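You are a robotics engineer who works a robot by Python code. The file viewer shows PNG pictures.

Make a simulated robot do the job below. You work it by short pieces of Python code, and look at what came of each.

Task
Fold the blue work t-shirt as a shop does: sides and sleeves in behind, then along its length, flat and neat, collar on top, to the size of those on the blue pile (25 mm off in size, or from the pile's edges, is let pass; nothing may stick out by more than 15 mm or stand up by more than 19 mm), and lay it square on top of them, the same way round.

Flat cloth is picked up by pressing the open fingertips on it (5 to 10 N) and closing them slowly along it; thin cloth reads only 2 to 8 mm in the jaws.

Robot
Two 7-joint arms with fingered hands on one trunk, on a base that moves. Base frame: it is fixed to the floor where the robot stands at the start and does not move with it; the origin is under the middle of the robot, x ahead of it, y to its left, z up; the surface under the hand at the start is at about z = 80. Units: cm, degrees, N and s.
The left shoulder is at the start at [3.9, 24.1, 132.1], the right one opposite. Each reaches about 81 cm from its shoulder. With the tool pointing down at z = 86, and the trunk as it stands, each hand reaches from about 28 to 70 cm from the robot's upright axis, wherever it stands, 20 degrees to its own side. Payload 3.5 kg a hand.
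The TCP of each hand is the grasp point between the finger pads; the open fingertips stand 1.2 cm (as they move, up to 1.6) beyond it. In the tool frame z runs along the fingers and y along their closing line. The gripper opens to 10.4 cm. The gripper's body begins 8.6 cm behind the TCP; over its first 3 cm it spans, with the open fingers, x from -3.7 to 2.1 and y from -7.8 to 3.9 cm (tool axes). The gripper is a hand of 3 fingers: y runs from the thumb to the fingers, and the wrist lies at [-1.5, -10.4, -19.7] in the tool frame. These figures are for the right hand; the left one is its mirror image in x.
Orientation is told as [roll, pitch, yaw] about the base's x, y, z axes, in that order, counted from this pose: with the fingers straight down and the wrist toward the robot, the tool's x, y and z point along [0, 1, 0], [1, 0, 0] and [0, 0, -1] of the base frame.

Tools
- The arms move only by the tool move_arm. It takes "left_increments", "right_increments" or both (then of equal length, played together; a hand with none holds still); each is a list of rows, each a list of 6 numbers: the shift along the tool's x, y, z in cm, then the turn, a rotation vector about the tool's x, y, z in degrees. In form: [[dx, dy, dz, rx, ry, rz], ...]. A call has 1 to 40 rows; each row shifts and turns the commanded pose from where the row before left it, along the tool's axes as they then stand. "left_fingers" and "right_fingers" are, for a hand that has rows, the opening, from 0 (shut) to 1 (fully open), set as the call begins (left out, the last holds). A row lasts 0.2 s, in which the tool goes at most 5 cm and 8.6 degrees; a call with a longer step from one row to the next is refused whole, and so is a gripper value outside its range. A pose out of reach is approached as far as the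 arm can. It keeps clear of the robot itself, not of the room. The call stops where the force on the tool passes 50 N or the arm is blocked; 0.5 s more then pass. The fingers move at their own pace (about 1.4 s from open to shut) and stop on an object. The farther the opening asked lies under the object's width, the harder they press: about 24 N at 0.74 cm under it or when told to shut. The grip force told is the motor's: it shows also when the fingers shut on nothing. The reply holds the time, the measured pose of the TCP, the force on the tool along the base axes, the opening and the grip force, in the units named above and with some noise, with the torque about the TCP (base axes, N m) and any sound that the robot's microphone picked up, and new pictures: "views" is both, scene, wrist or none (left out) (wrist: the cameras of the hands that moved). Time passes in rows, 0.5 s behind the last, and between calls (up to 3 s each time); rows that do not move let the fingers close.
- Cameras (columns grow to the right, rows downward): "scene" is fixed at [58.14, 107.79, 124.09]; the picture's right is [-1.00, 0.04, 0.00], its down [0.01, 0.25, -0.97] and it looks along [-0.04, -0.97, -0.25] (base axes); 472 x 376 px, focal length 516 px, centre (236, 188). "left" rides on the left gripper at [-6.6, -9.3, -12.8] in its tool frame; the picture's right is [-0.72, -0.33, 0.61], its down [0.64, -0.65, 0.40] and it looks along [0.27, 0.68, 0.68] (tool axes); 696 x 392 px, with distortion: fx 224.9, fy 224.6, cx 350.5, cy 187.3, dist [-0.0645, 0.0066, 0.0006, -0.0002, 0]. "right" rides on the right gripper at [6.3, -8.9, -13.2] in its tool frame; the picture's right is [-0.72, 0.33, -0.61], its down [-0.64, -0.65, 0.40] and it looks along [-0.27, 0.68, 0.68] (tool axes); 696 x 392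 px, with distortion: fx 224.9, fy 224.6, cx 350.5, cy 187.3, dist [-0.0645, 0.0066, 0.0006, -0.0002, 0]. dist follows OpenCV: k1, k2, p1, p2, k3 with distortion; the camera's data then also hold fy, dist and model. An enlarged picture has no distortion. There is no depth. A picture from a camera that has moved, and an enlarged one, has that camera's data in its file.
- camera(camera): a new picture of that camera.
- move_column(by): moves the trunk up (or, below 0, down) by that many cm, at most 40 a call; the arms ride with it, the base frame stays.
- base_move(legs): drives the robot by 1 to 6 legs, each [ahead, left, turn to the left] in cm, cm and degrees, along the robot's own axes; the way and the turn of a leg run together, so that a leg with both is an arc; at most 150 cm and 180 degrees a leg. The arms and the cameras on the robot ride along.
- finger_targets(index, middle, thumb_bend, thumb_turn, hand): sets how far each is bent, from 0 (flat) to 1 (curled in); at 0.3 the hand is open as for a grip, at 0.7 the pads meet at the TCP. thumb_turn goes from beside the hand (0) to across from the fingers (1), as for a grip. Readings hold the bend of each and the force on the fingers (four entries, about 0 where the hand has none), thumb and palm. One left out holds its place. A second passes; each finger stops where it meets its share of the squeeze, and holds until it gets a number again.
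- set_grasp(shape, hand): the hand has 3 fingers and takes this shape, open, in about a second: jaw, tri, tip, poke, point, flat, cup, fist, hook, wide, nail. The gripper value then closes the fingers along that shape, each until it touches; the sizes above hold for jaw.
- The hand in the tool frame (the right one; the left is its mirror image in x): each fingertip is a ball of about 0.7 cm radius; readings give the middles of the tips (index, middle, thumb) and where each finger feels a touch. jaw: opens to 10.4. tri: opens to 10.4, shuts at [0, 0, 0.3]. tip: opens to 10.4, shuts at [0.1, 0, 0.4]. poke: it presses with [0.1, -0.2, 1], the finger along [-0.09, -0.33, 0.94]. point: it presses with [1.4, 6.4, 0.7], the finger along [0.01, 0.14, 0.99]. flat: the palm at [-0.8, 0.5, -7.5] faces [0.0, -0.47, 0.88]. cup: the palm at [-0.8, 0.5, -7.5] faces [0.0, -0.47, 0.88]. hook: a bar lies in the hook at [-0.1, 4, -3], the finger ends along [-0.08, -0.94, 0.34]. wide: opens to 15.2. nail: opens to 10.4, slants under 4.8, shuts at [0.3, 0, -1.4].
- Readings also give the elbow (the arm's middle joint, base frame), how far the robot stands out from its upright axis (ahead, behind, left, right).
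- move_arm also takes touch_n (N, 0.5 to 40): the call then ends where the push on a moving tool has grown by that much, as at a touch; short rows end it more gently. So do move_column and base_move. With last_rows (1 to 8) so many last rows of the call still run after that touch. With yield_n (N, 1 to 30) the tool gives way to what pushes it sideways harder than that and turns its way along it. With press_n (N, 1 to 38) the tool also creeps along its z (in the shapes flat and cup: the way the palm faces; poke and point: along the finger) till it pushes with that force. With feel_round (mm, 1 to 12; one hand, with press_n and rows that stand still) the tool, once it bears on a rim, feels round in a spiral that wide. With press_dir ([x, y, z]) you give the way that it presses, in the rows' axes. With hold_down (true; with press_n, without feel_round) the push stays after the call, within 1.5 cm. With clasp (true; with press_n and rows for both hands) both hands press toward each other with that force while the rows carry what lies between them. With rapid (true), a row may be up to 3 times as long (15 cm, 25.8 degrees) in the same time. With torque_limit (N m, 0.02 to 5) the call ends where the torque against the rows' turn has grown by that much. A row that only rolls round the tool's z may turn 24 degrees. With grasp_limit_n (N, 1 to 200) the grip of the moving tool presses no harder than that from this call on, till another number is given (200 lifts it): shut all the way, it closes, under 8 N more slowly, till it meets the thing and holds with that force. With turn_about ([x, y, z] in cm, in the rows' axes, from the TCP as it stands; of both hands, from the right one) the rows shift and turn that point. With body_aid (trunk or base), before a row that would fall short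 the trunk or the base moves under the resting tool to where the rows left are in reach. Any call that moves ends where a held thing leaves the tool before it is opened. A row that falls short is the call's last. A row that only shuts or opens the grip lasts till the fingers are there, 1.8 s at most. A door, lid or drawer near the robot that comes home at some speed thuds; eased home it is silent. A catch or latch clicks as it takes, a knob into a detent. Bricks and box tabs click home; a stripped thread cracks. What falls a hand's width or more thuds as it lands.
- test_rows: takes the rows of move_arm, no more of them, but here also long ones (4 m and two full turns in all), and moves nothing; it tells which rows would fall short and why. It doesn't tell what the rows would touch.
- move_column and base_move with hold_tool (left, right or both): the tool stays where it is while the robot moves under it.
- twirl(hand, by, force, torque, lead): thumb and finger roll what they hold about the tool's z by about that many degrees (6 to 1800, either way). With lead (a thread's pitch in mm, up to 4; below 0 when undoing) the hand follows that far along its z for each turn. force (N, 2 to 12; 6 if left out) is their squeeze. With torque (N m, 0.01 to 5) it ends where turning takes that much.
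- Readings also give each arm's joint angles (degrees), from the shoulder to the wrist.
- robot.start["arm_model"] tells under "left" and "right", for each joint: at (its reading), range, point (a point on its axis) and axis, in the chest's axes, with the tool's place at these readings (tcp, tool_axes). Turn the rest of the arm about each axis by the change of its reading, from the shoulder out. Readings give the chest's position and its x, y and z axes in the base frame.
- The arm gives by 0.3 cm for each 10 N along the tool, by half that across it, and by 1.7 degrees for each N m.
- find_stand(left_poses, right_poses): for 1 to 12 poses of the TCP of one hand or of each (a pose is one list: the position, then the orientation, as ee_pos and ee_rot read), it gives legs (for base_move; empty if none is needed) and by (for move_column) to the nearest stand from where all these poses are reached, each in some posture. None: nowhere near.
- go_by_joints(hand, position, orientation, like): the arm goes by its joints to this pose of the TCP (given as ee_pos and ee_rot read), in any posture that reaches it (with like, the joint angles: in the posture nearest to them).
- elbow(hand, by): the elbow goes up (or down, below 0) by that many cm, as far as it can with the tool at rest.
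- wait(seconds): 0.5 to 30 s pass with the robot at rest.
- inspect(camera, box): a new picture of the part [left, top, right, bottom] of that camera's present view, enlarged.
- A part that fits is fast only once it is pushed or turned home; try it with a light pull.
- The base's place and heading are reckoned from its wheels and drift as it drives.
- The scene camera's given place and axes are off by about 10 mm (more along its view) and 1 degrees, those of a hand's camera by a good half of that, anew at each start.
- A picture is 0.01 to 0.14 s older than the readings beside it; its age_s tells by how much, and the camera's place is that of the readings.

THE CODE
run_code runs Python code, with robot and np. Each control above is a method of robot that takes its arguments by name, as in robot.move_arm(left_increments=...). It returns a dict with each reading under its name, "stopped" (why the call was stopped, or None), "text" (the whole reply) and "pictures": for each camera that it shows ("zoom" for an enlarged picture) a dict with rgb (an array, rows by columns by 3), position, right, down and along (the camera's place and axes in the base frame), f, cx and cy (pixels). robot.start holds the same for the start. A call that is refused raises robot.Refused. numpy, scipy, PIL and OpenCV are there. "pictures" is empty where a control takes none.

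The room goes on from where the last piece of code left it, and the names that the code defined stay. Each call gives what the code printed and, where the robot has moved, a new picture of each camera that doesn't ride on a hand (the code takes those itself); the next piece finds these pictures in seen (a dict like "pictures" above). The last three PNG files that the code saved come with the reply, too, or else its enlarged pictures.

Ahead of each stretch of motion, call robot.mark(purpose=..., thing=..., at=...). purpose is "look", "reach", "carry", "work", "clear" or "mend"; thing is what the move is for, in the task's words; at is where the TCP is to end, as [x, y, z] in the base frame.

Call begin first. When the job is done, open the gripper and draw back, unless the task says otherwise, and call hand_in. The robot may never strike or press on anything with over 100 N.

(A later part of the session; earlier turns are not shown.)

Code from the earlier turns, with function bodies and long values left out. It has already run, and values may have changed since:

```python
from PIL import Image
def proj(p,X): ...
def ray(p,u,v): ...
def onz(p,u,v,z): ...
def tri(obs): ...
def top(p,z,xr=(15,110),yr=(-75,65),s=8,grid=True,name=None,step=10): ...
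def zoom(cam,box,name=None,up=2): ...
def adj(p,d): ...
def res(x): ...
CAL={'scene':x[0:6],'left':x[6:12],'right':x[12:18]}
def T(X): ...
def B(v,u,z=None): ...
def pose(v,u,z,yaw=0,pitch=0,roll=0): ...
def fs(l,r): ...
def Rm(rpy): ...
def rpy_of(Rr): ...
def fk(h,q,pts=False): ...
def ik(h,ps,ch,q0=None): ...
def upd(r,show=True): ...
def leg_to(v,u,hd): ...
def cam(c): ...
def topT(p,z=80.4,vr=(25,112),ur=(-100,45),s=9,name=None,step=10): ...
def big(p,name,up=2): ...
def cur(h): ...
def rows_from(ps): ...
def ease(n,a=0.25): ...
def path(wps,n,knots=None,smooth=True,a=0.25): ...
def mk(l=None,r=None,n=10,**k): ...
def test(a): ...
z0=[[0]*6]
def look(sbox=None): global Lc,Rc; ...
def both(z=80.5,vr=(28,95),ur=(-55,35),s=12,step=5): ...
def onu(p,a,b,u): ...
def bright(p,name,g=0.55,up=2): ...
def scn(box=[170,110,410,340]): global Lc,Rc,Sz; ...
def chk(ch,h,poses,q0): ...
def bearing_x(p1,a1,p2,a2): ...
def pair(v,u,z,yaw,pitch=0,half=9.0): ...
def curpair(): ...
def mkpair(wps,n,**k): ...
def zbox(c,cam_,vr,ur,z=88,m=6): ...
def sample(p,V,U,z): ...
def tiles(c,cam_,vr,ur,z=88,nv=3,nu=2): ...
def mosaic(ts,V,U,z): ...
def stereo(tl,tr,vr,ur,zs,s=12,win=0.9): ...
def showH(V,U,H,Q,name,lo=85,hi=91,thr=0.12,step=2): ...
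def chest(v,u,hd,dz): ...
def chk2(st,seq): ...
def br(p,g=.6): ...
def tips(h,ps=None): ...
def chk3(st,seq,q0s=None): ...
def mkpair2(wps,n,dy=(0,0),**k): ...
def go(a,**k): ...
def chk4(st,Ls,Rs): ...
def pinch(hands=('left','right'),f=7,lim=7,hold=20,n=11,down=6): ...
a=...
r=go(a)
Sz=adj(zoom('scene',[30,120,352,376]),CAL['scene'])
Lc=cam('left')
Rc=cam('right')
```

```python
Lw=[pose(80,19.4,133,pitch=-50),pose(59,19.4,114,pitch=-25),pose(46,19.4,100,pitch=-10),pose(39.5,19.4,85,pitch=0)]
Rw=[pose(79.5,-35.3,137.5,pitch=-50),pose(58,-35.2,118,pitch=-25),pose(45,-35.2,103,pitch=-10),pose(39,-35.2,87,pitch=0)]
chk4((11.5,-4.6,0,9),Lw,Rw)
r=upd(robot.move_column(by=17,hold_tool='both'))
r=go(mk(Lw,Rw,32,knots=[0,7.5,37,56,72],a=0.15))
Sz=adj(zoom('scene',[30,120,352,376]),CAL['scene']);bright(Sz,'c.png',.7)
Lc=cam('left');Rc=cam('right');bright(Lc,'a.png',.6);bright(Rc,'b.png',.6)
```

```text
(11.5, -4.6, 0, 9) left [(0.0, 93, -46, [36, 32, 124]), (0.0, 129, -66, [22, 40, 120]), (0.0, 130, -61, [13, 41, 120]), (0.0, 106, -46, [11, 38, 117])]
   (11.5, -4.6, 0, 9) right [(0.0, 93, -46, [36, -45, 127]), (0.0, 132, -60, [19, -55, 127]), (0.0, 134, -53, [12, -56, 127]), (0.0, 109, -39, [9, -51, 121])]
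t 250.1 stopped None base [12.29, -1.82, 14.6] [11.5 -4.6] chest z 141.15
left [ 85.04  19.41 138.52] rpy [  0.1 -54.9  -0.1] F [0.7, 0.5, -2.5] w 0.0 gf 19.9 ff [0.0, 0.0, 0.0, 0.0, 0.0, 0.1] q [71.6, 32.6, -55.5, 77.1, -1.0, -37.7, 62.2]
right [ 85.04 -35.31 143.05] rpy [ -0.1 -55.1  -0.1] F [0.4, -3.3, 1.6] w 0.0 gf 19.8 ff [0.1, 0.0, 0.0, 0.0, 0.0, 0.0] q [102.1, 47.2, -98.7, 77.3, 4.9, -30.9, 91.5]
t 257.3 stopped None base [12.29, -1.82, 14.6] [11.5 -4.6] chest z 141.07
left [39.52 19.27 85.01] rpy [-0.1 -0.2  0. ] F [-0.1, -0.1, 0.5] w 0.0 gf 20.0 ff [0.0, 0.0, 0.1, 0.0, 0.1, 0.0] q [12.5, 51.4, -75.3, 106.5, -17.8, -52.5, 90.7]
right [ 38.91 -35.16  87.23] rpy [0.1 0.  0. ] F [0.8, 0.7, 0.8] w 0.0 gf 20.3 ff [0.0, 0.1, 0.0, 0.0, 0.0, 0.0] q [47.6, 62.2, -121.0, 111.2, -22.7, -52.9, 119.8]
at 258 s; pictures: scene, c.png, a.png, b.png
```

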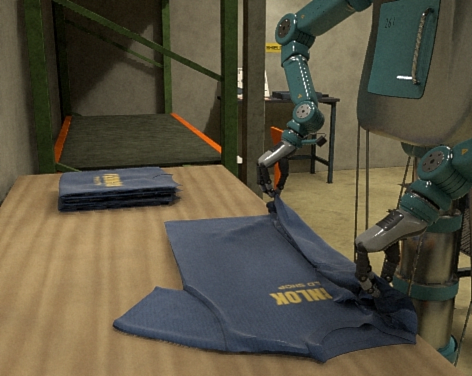

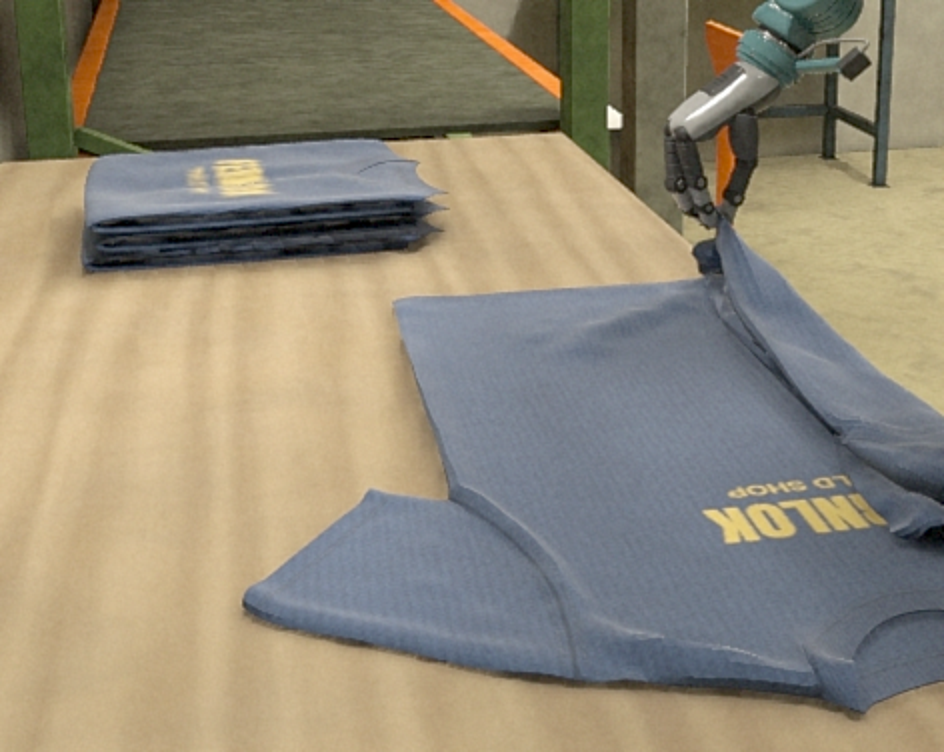

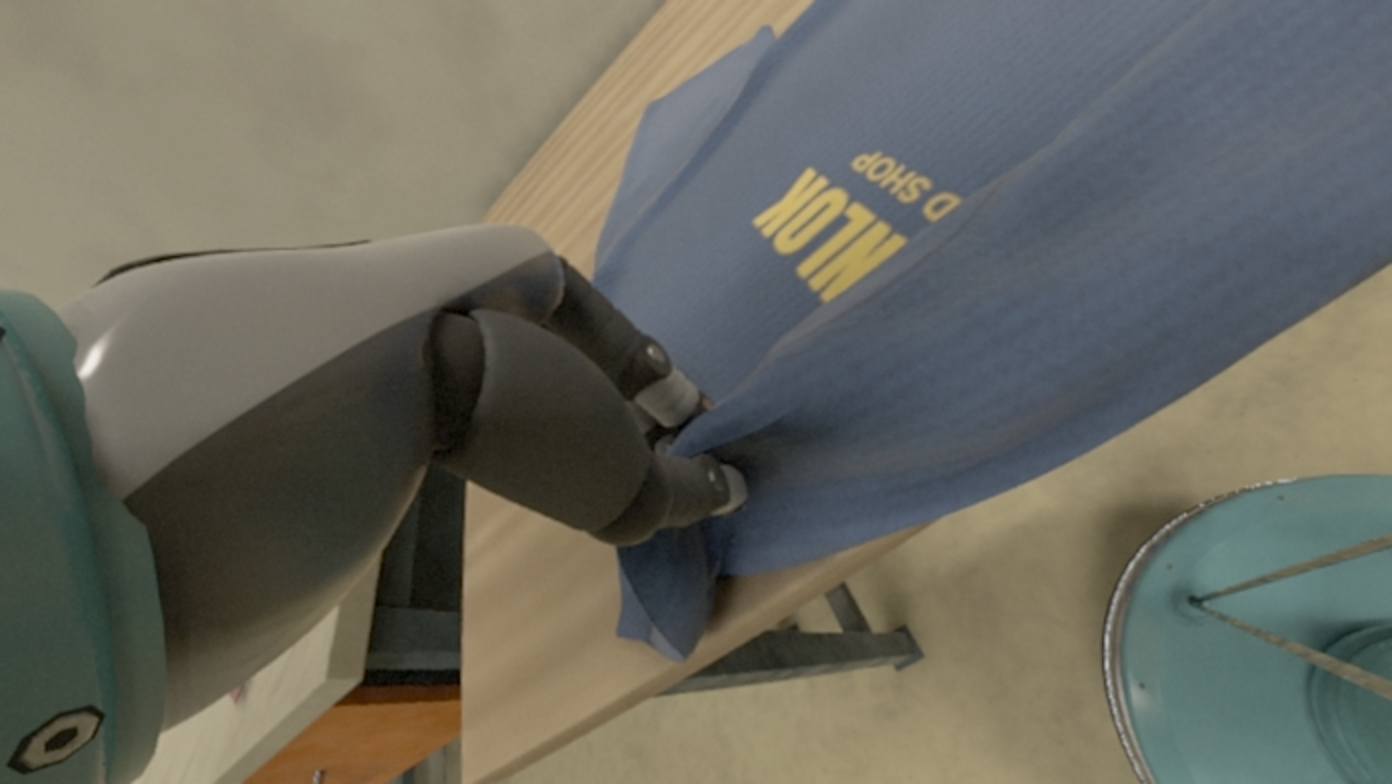

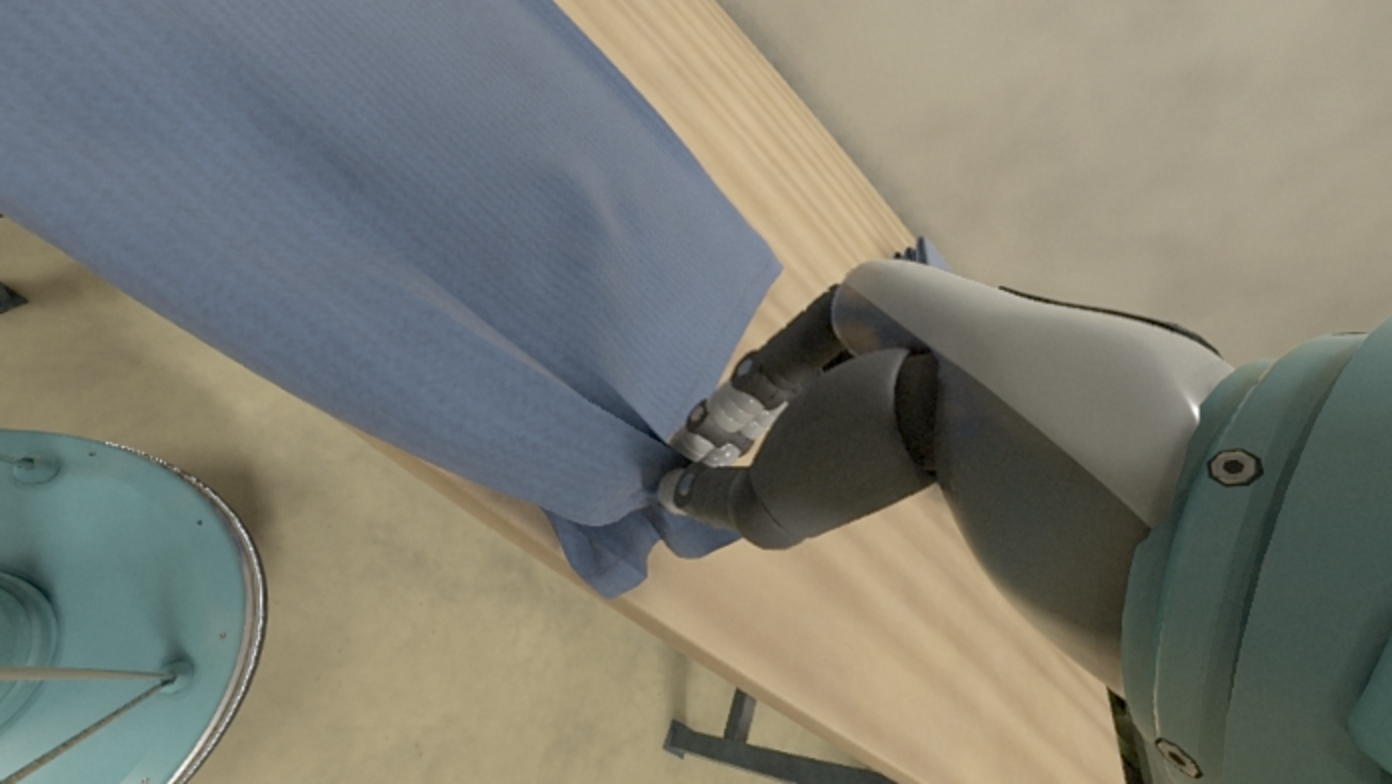

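```python
robot.mark(purpose='reach',thing='blue work t-shirt: first side fold line',at=pose(57,20,81.4)[:3])
a=mk([pose(39.5,19.4,90,pitch=0),pose(47,20,97,pitch=0)],[pose(39,-35.2,92,pitch=0),pose(47,-35,97,pitch=0)],8)
a={k:z0*3+v for k,v in a.items()}
r=go(a,left_fingers=0.45,right_fingers=0.45)
Lc=cam('left');Rc=cam('right')
Sz=adj(zoom('scene',[90,130,412,376]),CAL['scene']);bright(Sz,'c.png',.7)
g=lambda i:i.point(lambda x:int(255*(x/255)**.7))
W=Image.new('RGB',(1400,1300))
W.paste(g(topT(Lc,80.5,(30,90),(-47,35),11,None,5)),(0,0));W.paste(g(topT(Rc,80.5,(30,90),(-47,35),11,None,5)),(0,650));W.crop((0,0,902,1300)).save('a.png')
g(topT(Sz,80.5,(30,90),(-47,35),11,None,5)).save('b.png')
```

```text
t 261.0 stopped None base [12.29, -1.82, 14.6] [11.5 -4.6] chest z 141.06
left [46.98 20.03 97.09] rpy [ 0.   0.3 -0.1] F [-0.4, -0.1, -0.3] w 4.62 gf 0.1 ff [0.1, 0.0, 0.0, 0.0, 0.1, 0.0] q [27.6, 59.0, -69.8, 121.9, 8.2, -62.2, 75.0]
right [ 47.01 -34.95  96.98] rpy [0.1 0.  0.1] F [0.2, 0.8, 0.5] w 4.59 gf 0.2 ff [0.0, 0.0, 0.0, 0.0, 0.0, 0.0] q [66.8, 69.2, -117.9, 121.2, 3.0, -49.9, 98.5]
at 261 s; pictures: scene, c.png, a.png, b.png
```

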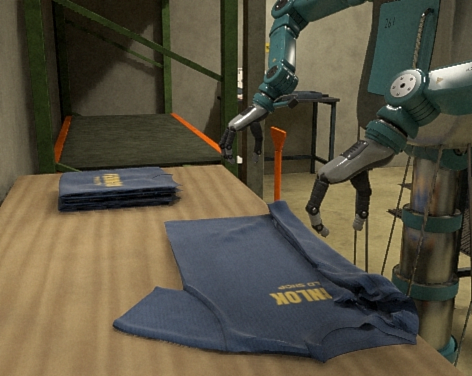

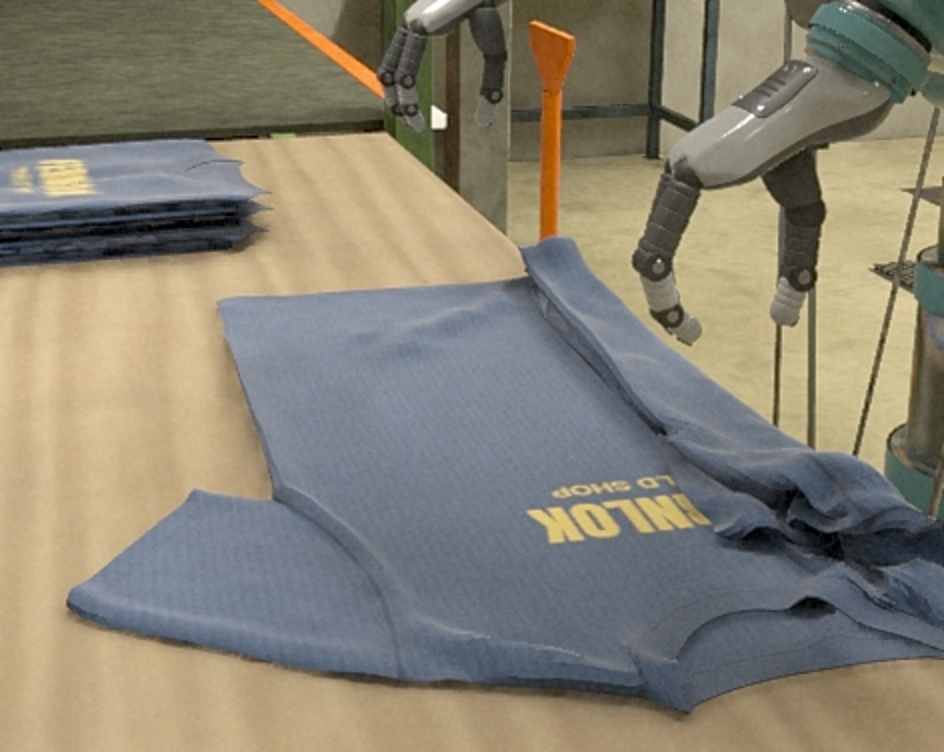

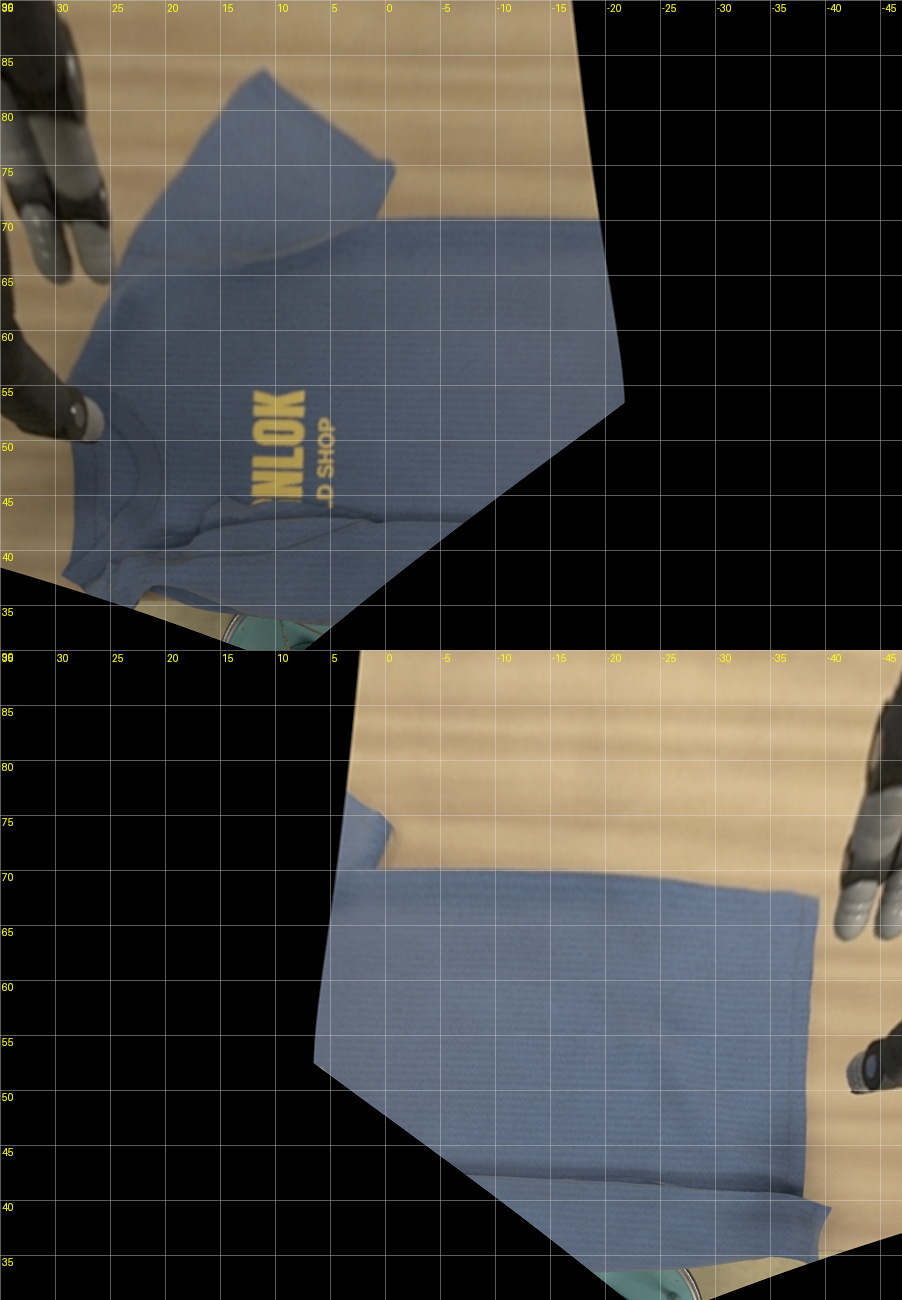

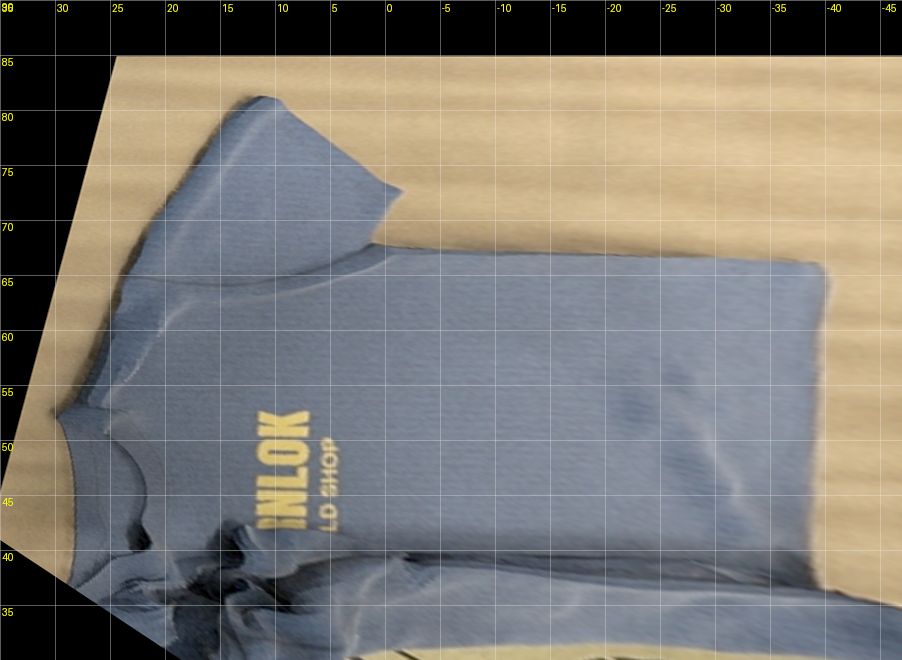

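```python
a=mk([pose(56,22,90,yaw=-2),pose(59.8,22.8,85.5,yaw=-2),pose(59.9,22.8,82.6,yaw=-2)],
     [pose(54,-35.2,90,yaw=-3),pose(56.7,-35.3,85.5,yaw=-4),pose(56.8,-35.3,82.4,yaw=-4)],10)
r=go(a)
if r: pinch()
Sz=adj(zoom('scene',[90,130,412,376]),CAL['scene']);bright(Sz,'c.png',.7)
Lc=cam('left');Rc=cam('right');bright(Lc,'a.png',.6);bright(Rc,'b.png',.6)
```

```text
t 263.5 stopped None base [12.29, -1.82, 14.6] [11.5 -4.6] chest z 141.04
left [59.9  22.72 82.56] rpy [-0.3 -0.3 -1.9] F [-0.4, -0.5, 0.2] w 4.62 gf 0.1 ff [0.0, 0.0, 0.0, 0.1, 0.0, 0.1] q [35.5, 33.4, -73.1, 61.4, 15.2, -27.2, 60.3]
right [ 56.73 -35.42  82.4 ] rpy [ 0.1  0.  -4.4] F [0.7, -0.1, 0.9] w 4.59 gf 0.2 ff [0.1, 0.1, 0.1, 0.0, 0.0, 0.0] q [53.1, 41.2, -113.5, 71.3, 0.1, -31.0, 111.7]
pressed [(array([60.01, 22.77, 81.33]), [-1.1, -0.5, 7.8]), (array([ 56.85, -35.41,  81.36]), [-0.9, 0.1, 7.0])]
t 269.5 stopped None base [12.29, -1.82, 14.6] [11.5 -4.6] chest z 141.04
left [60.1  22.67 81.38] rpy [-0.4 -0.5 -1.9] F [1.2, -1.0, 6.1] w 0.0 gf 20.1 ff [0.1, 0.0, 0.0, 0.0, 0.0, 0.0] q [35.2, 30.9, -72.7, 56.3, 14.8, -24.3, 59.7]
right [ 56.86 -35.34  81.45] rpy [ 0.2  0.  -4.4] F [1.4, 1.5, 6.0] w 0.0 gf 19.9 ff [0.0, 0.0, 0.0, 0.0, 0.1, 0.0] q [51.2, 39.6, -112.1, 67.9, -0.8, -29.5, 112.1]
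at 270 s; pictures: scene, c.png, a.png, b.png
```

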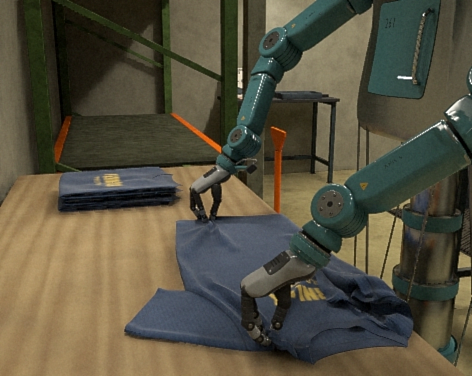

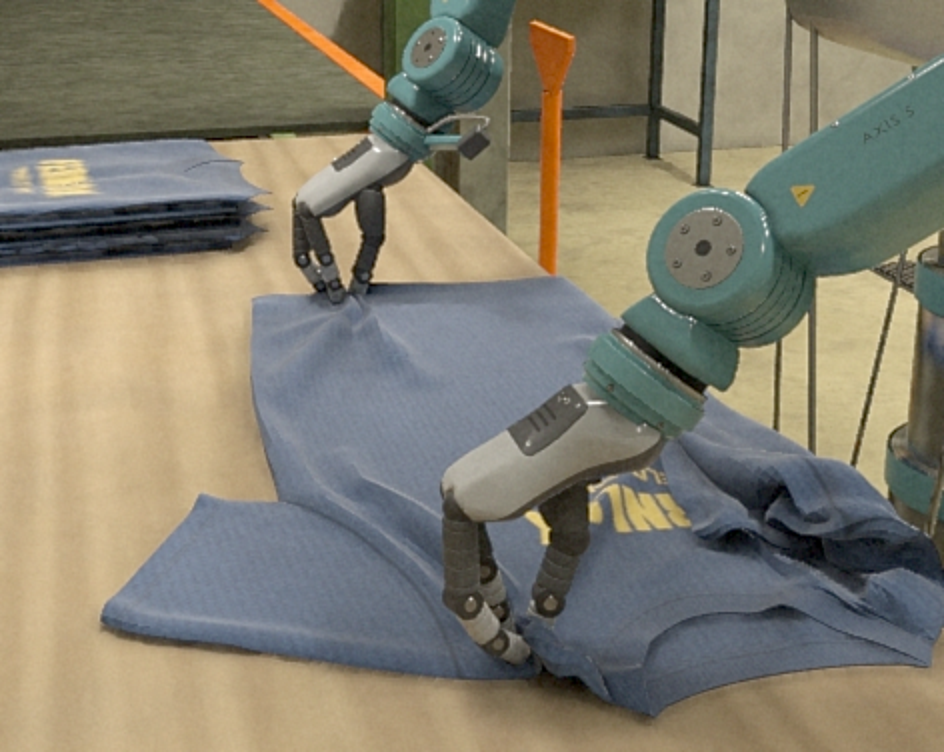

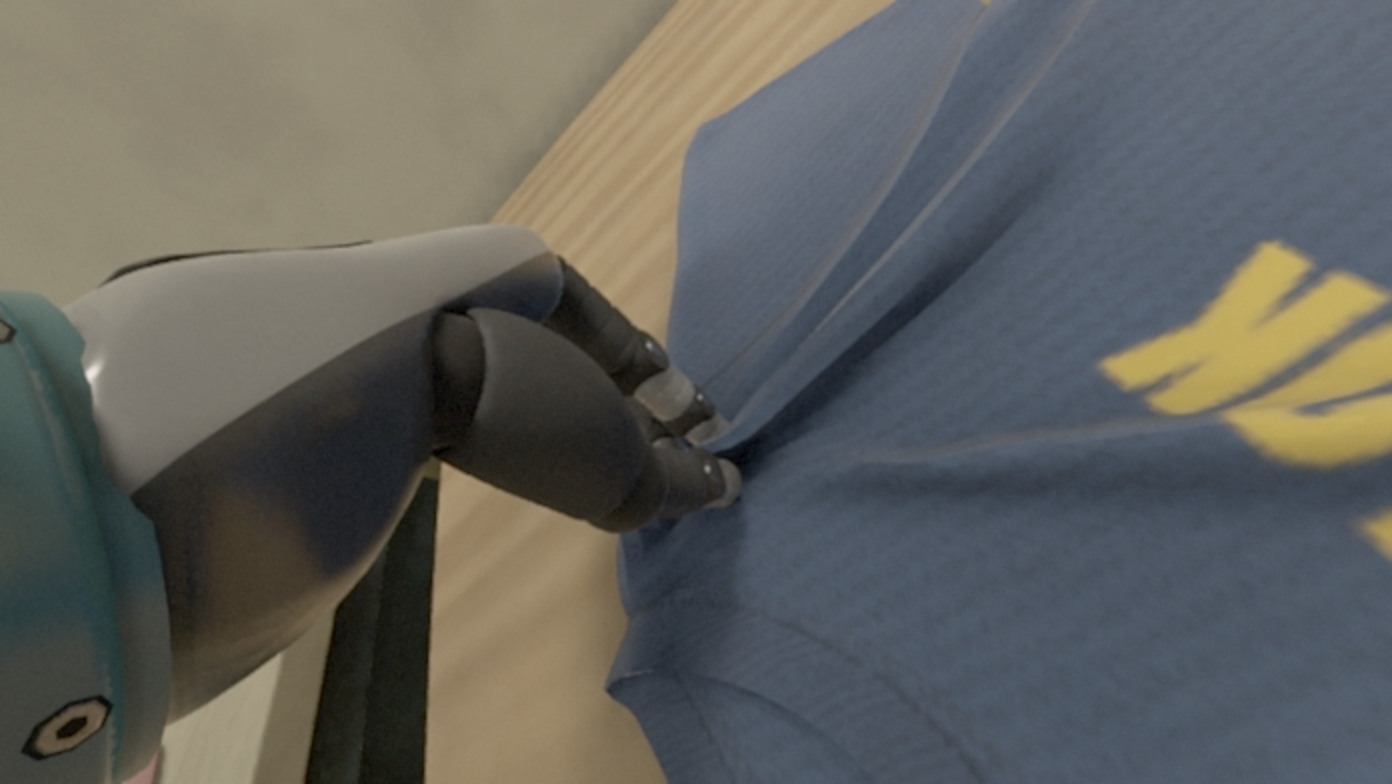

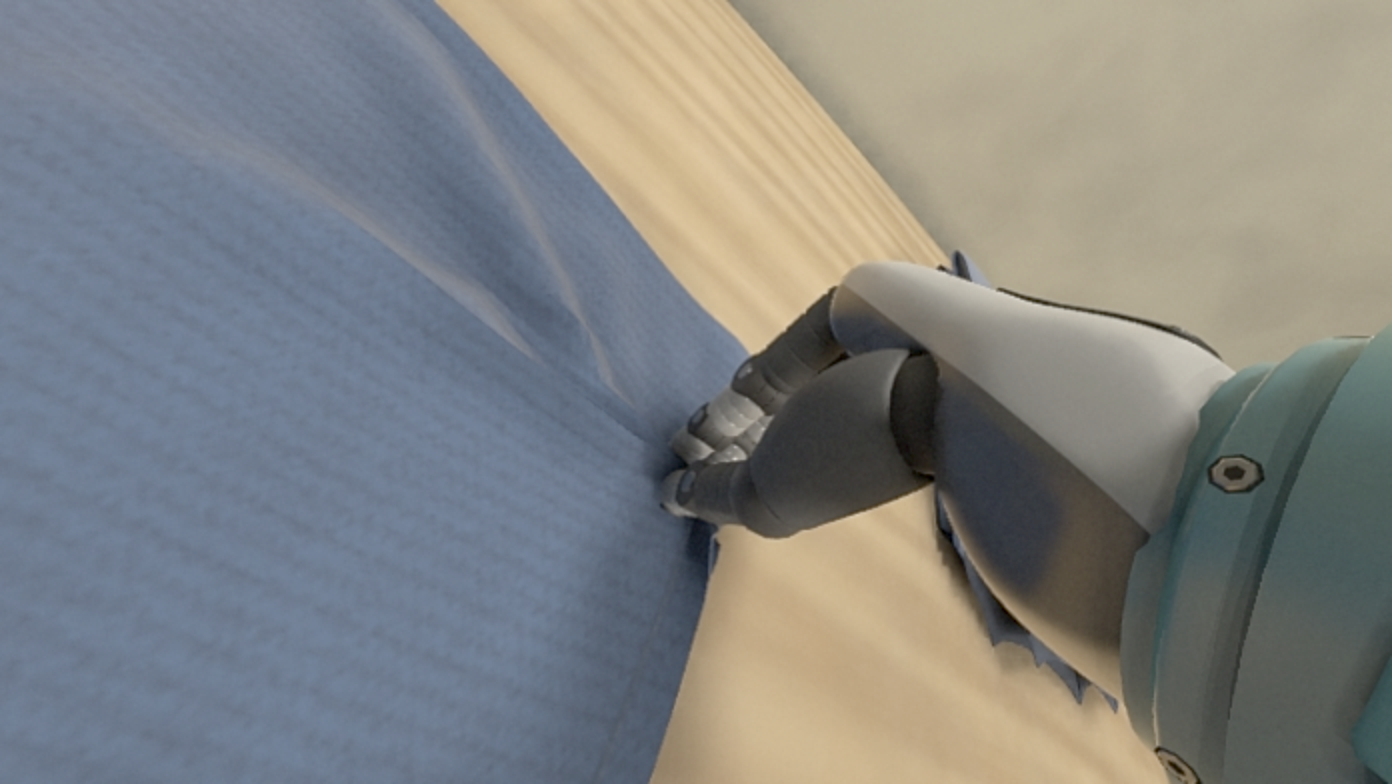

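```python
robot.mark(purpose='work',thing='blue work t-shirt: fold the first side behind',at=pose(39.5,22,82.8)[:3])
a=mk([pose(60.2,22.7,85,yaw=-2,pitch=-2),pose(63,22.5,100,yaw=-1,pitch=-12),pose(72,22.2,116,yaw=0,pitch=-30),pose(92.5,22.1,135.5,yaw=0,pitch=-56)],
     [pose(57,-35.4,85,yaw=-4,pitch=-2),pose(61,-35.8,100,yaw=-2,pitch=-12),pose(71,-36.1,116,yaw=-1,pitch=-30),pose(92.5,-36.3,135.5,yaw=0,pitch=-56)],26,knots=[0,4,20,39,68])
r=go(a)
Sz=adj(zoom('scene',[0,0,472,376]),CAL['scene']);bright(Sz,'c.png',.7)
```

```text
t 275.7 stopped None base [12.29, -1.82, 14.6] [11.5 -4.6] chest z 141.03
left [ 92.68  21.73 135.01] rpy [  0.3 -55.9  -0.4] F [1.1, 0.1, -2.3] w 0.0 gf 20.0 ff [0.0, 0.0, 0.1, 0.0, 0.0, 0.0] q [75.8, 16.5, -48.1, 37.2, -11.0, -12.2, 60.7]
right [ 92.49 -35.88 135.12] rpy [ -0.9 -55.9   1.1] F [0.5, -3.3, 0.7] w 0.0 gf 20.4 ff [0.1, 0.0, 0.0, 0.1, 0.1, 0.1] q [84.2, 29.7, -79.9, 41.5, -24.1, -12.3, 104.3]
at 276 s; pictures: scene, c.png
```

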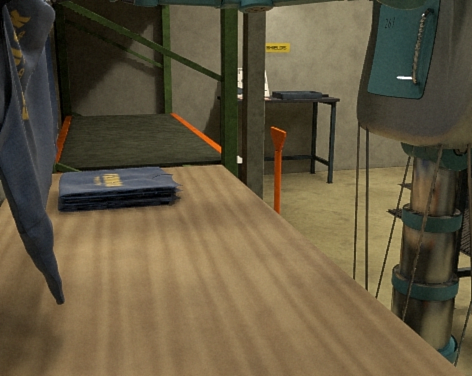

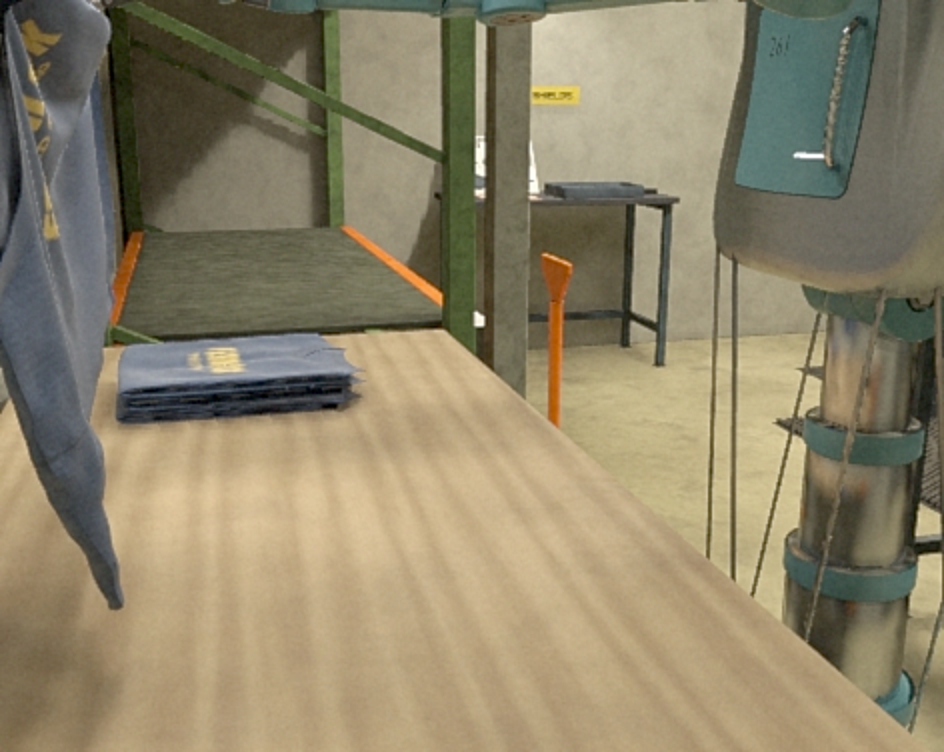

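```python
P=[(91,131.8,-54),(83.5,127.8,-48),(63.5,111,-24),(48.3,95,-8),(41.8,86,0),(38.6,82.8,0)]
a=mk([pose(v,22.0,z,pitch=p) for v,z,p in P],[pose(v,-36.3,z,pitch=p) for v,z,p in P],36,a=0.15)
r=go(a)
Sz=adj(zoom('scene',[40,130,412,376]),CAL['scene']);bright(Sz,'c.png',.7)
Lc=cam('left');Rc=cam('right');bright(Lc,'a.png',.6);bright(Rc,'b.png',.6)
```

```text
t 284.4 stopped None base [12.29, -1.82, 14.6] [11.5 -4.6] chest z 141.05
left [38.42 22.25 83.  ] rpy [0.3 0.2 0. ] F [0.7, -0.3, 0.4] w 0.0 gf 19.7 ff [0.0, 0.0, 0.0, 0.0, 0.0, 0.0] q [4.7, 52.1, -67.3, 102.1, -20.6, -45.6, 89.4]
right [ 38.59 -36.03  82.78] rpy [ 0.2 -0.1 -0.3] F [0.7, 1.5, 0.7] w 0.0 gf 20.0 ff [0.1, 0.0, 0.0, 0.0, 0.0, 0.1] q [38.7, 58.0, -115.0, 100.1, -27.9, -48.7, 124.5]
at 284 s; pictures: scene, c.png, a.png, b.png
```

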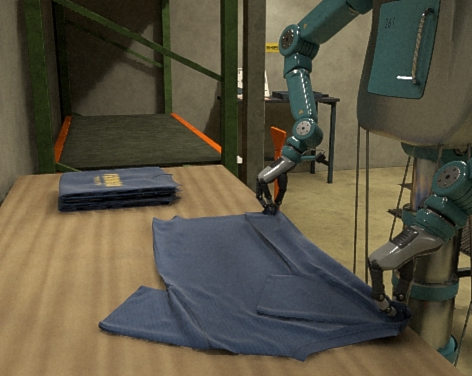

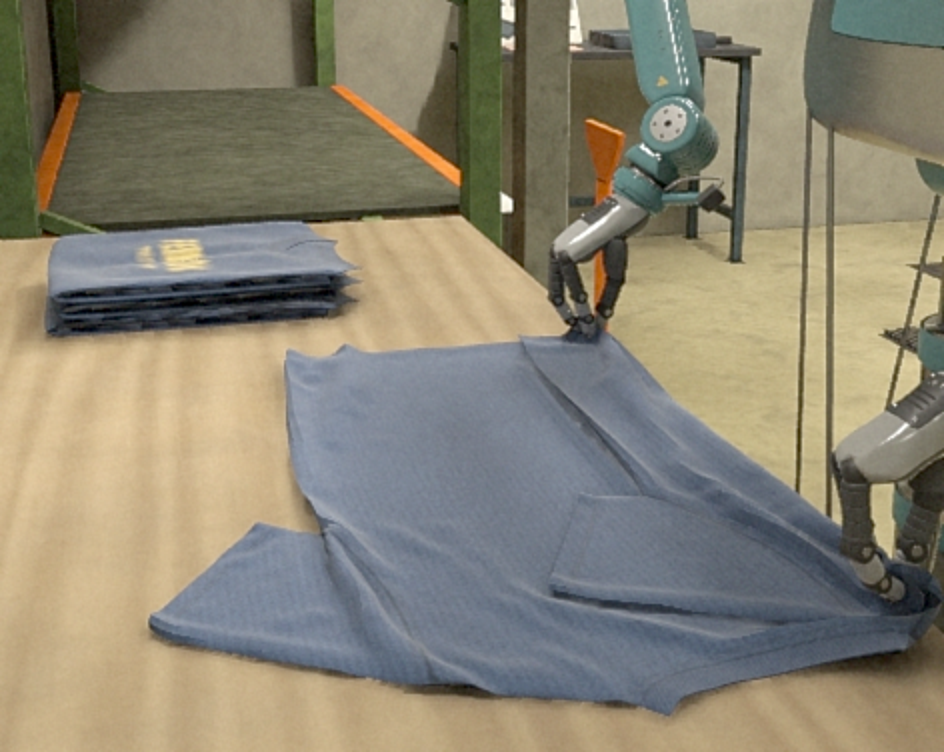

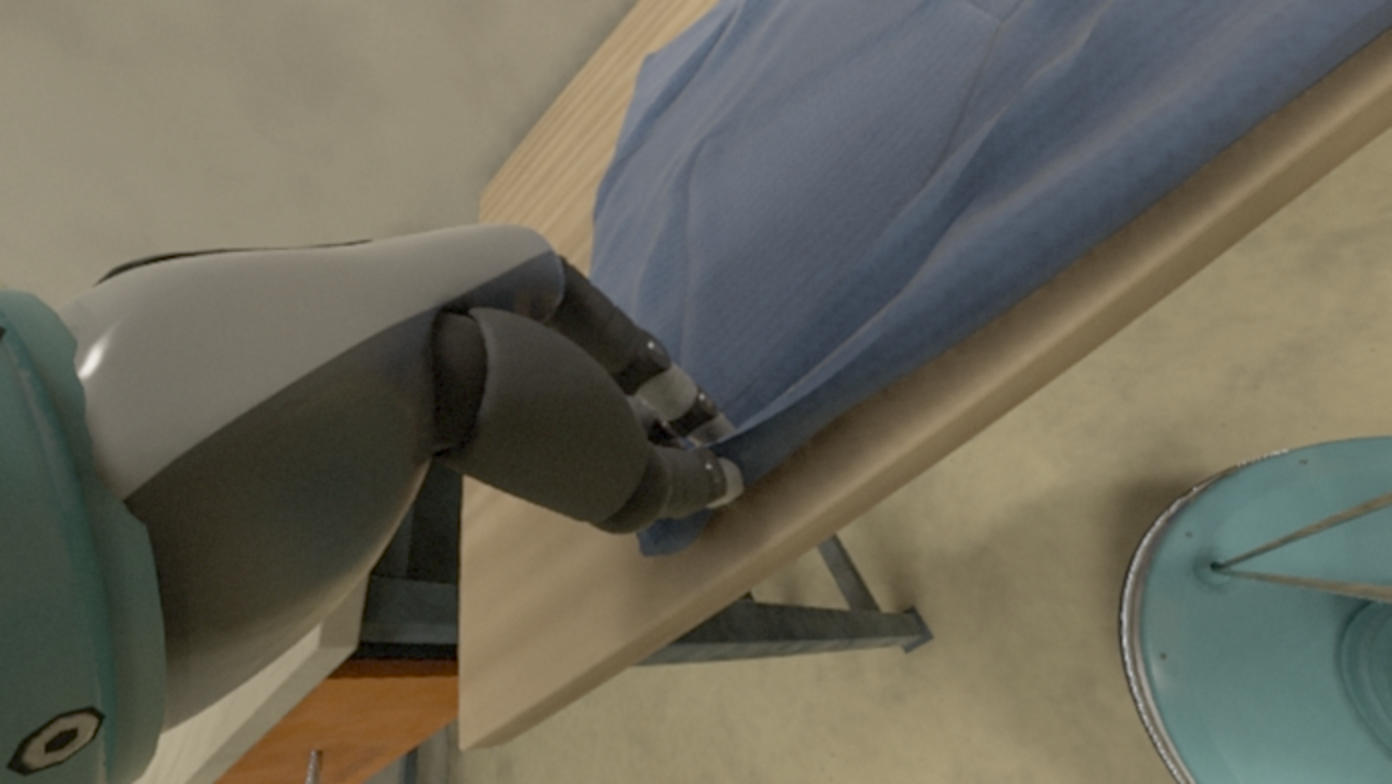

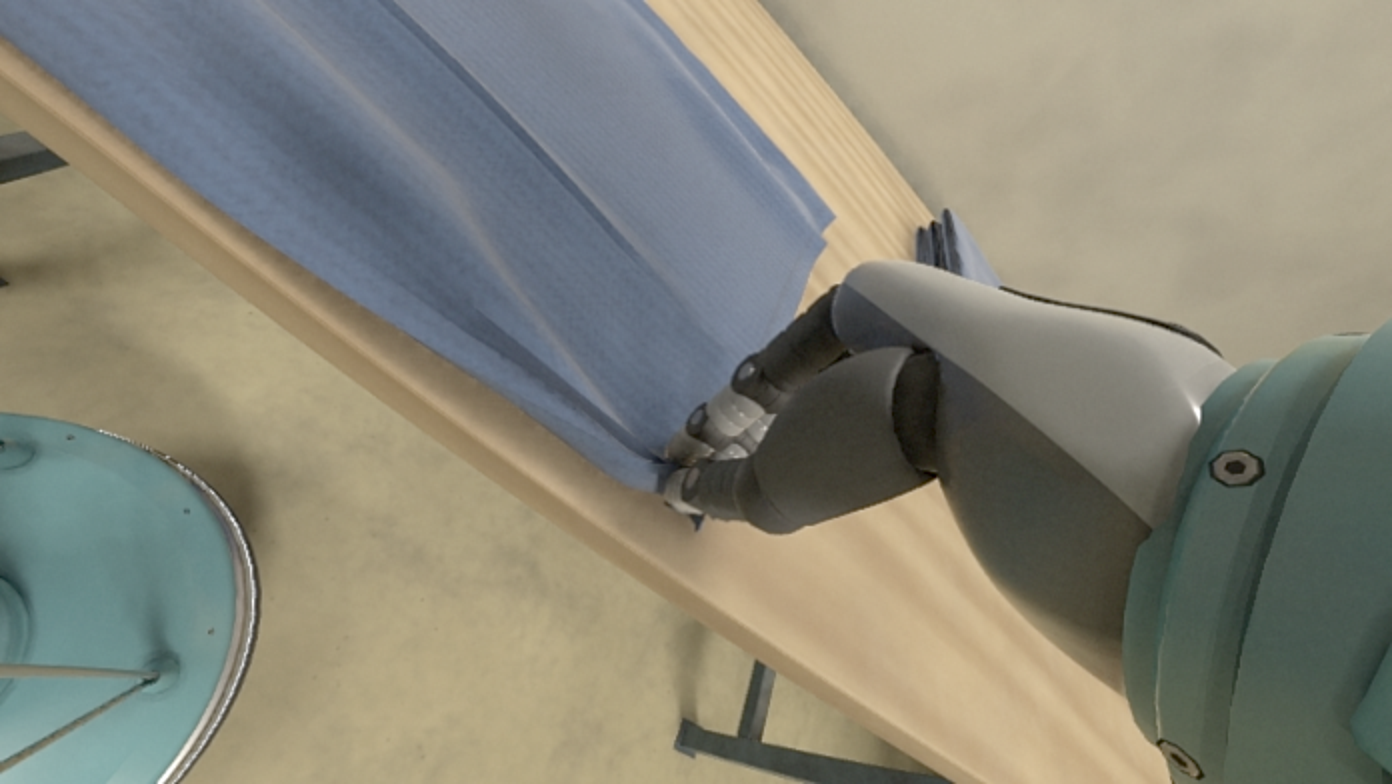

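```python
S2=adj(zoom('scene',[300,265,430,370]),CAL['scene']);bright(S2,'c.png',.6)
g(topT(Sz,80.5,(28,92),(-47,35),13,None,5)).save('b.png')
```

```text
at 284 s; pictures: c.png, b.png
```

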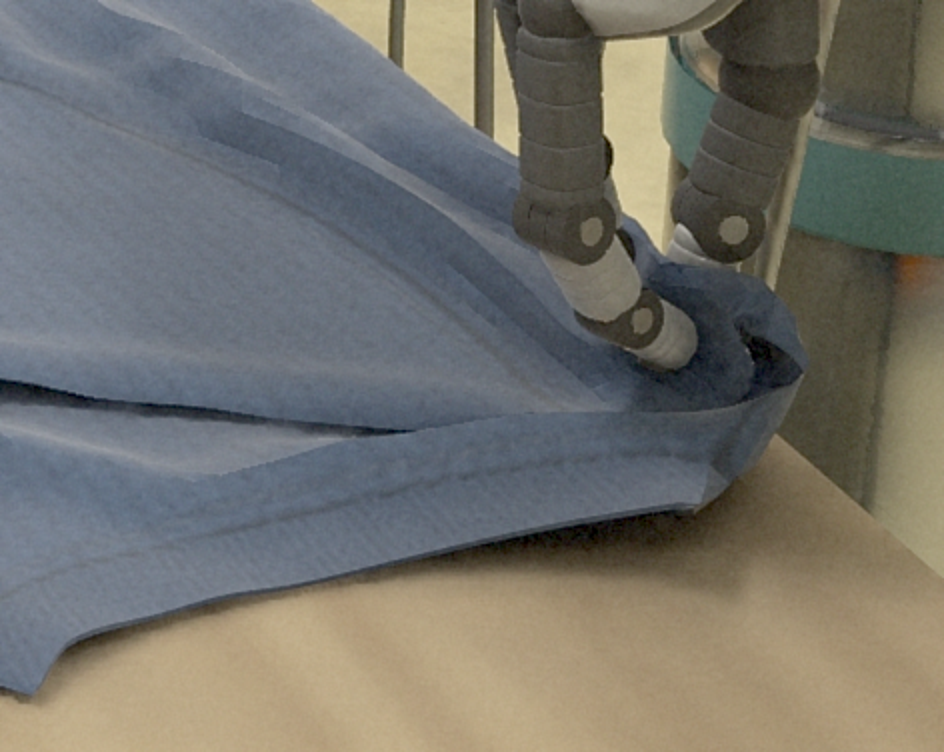

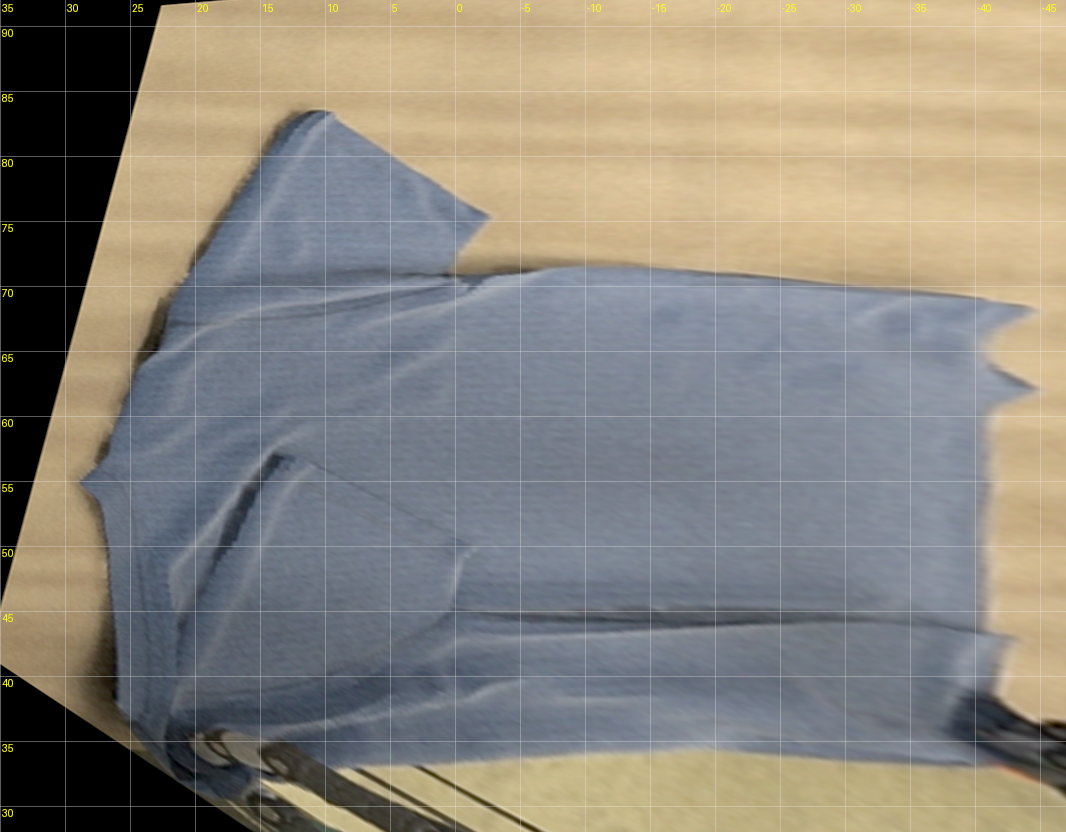

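```python
robot.mark(purpose='clear',thing='blue work t-shirt',at=pose(50,20,97)[:3])
a=mk([pose(35.5,22.2,82.7,pitch=4),pose(35.3,22.2,85,pitch=4),pose(38,22,91,pitch=2),pose(50,20,97,pitch=0)],
     [pose(35.6,-36.1,82.6,pitch=4),pose(35.4,-36.1,85,pitch=4),pose(38,-36,91,pitch=2),pose(50,-35,97,pitch=0)],13,knots=[0,5,9,16,29])
a={k:z0*3+v for k,v in a.items()}
r=go(a,left_fingers=0.35,right_fingers=0.35)
Lc=cam('left');Rc=cam('right')
Sz=adj(zoom('scene',[70,150,450,376]),CAL['scene']);bright(Sz,'c.png',.7)
def views(z=80.5,vr=(30,92),ur=(-47,35),s=11):
    h=(vr[1]-vr[0])*s; W=Image.new('RGB',((ur[1]-ur[0])*s,2*h))
    W.paste(g(topT(Lc,z,vr,ur,s,None,5)),(0,0));W.paste(g(topT(Rc,z,vr,ur,s,None,5)),(0,h));W.save('a.png')
    g(topT(Sz,z,vr,ur,s,None,5)).save('b.png')
views()
```

```text
t 288.7 stopped None base [12.29, -1.82, 14.6] [11.5 -4.6] chest z 141.05
left [49.94 20.   97.01] rpy [0. 0. 0.] F [-0.1, -0.2, -0.1] w 3.63 gf 0.1 ff [0.0, 0.1, 0.0, 0.1, 0.0, 0.0] q [25.0, 54.8, -61.9, 116.9, 11.5, -61.5, 67.7]
right [ 50.02 -34.93  97.02] rpy [ 0.1  0.2 -0.1] F [0.1, 1.0, -0.2] w 3.63 gf 0.1 ff [0.0, 0.1, 0.0, 0.0, 0.0, 0.1] q [64.4, 67.0, -111.2, 116.3, 9.2, -47.9, 92.8]
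at 289 s; pictures: scene, c.png, a.png, b.png
```

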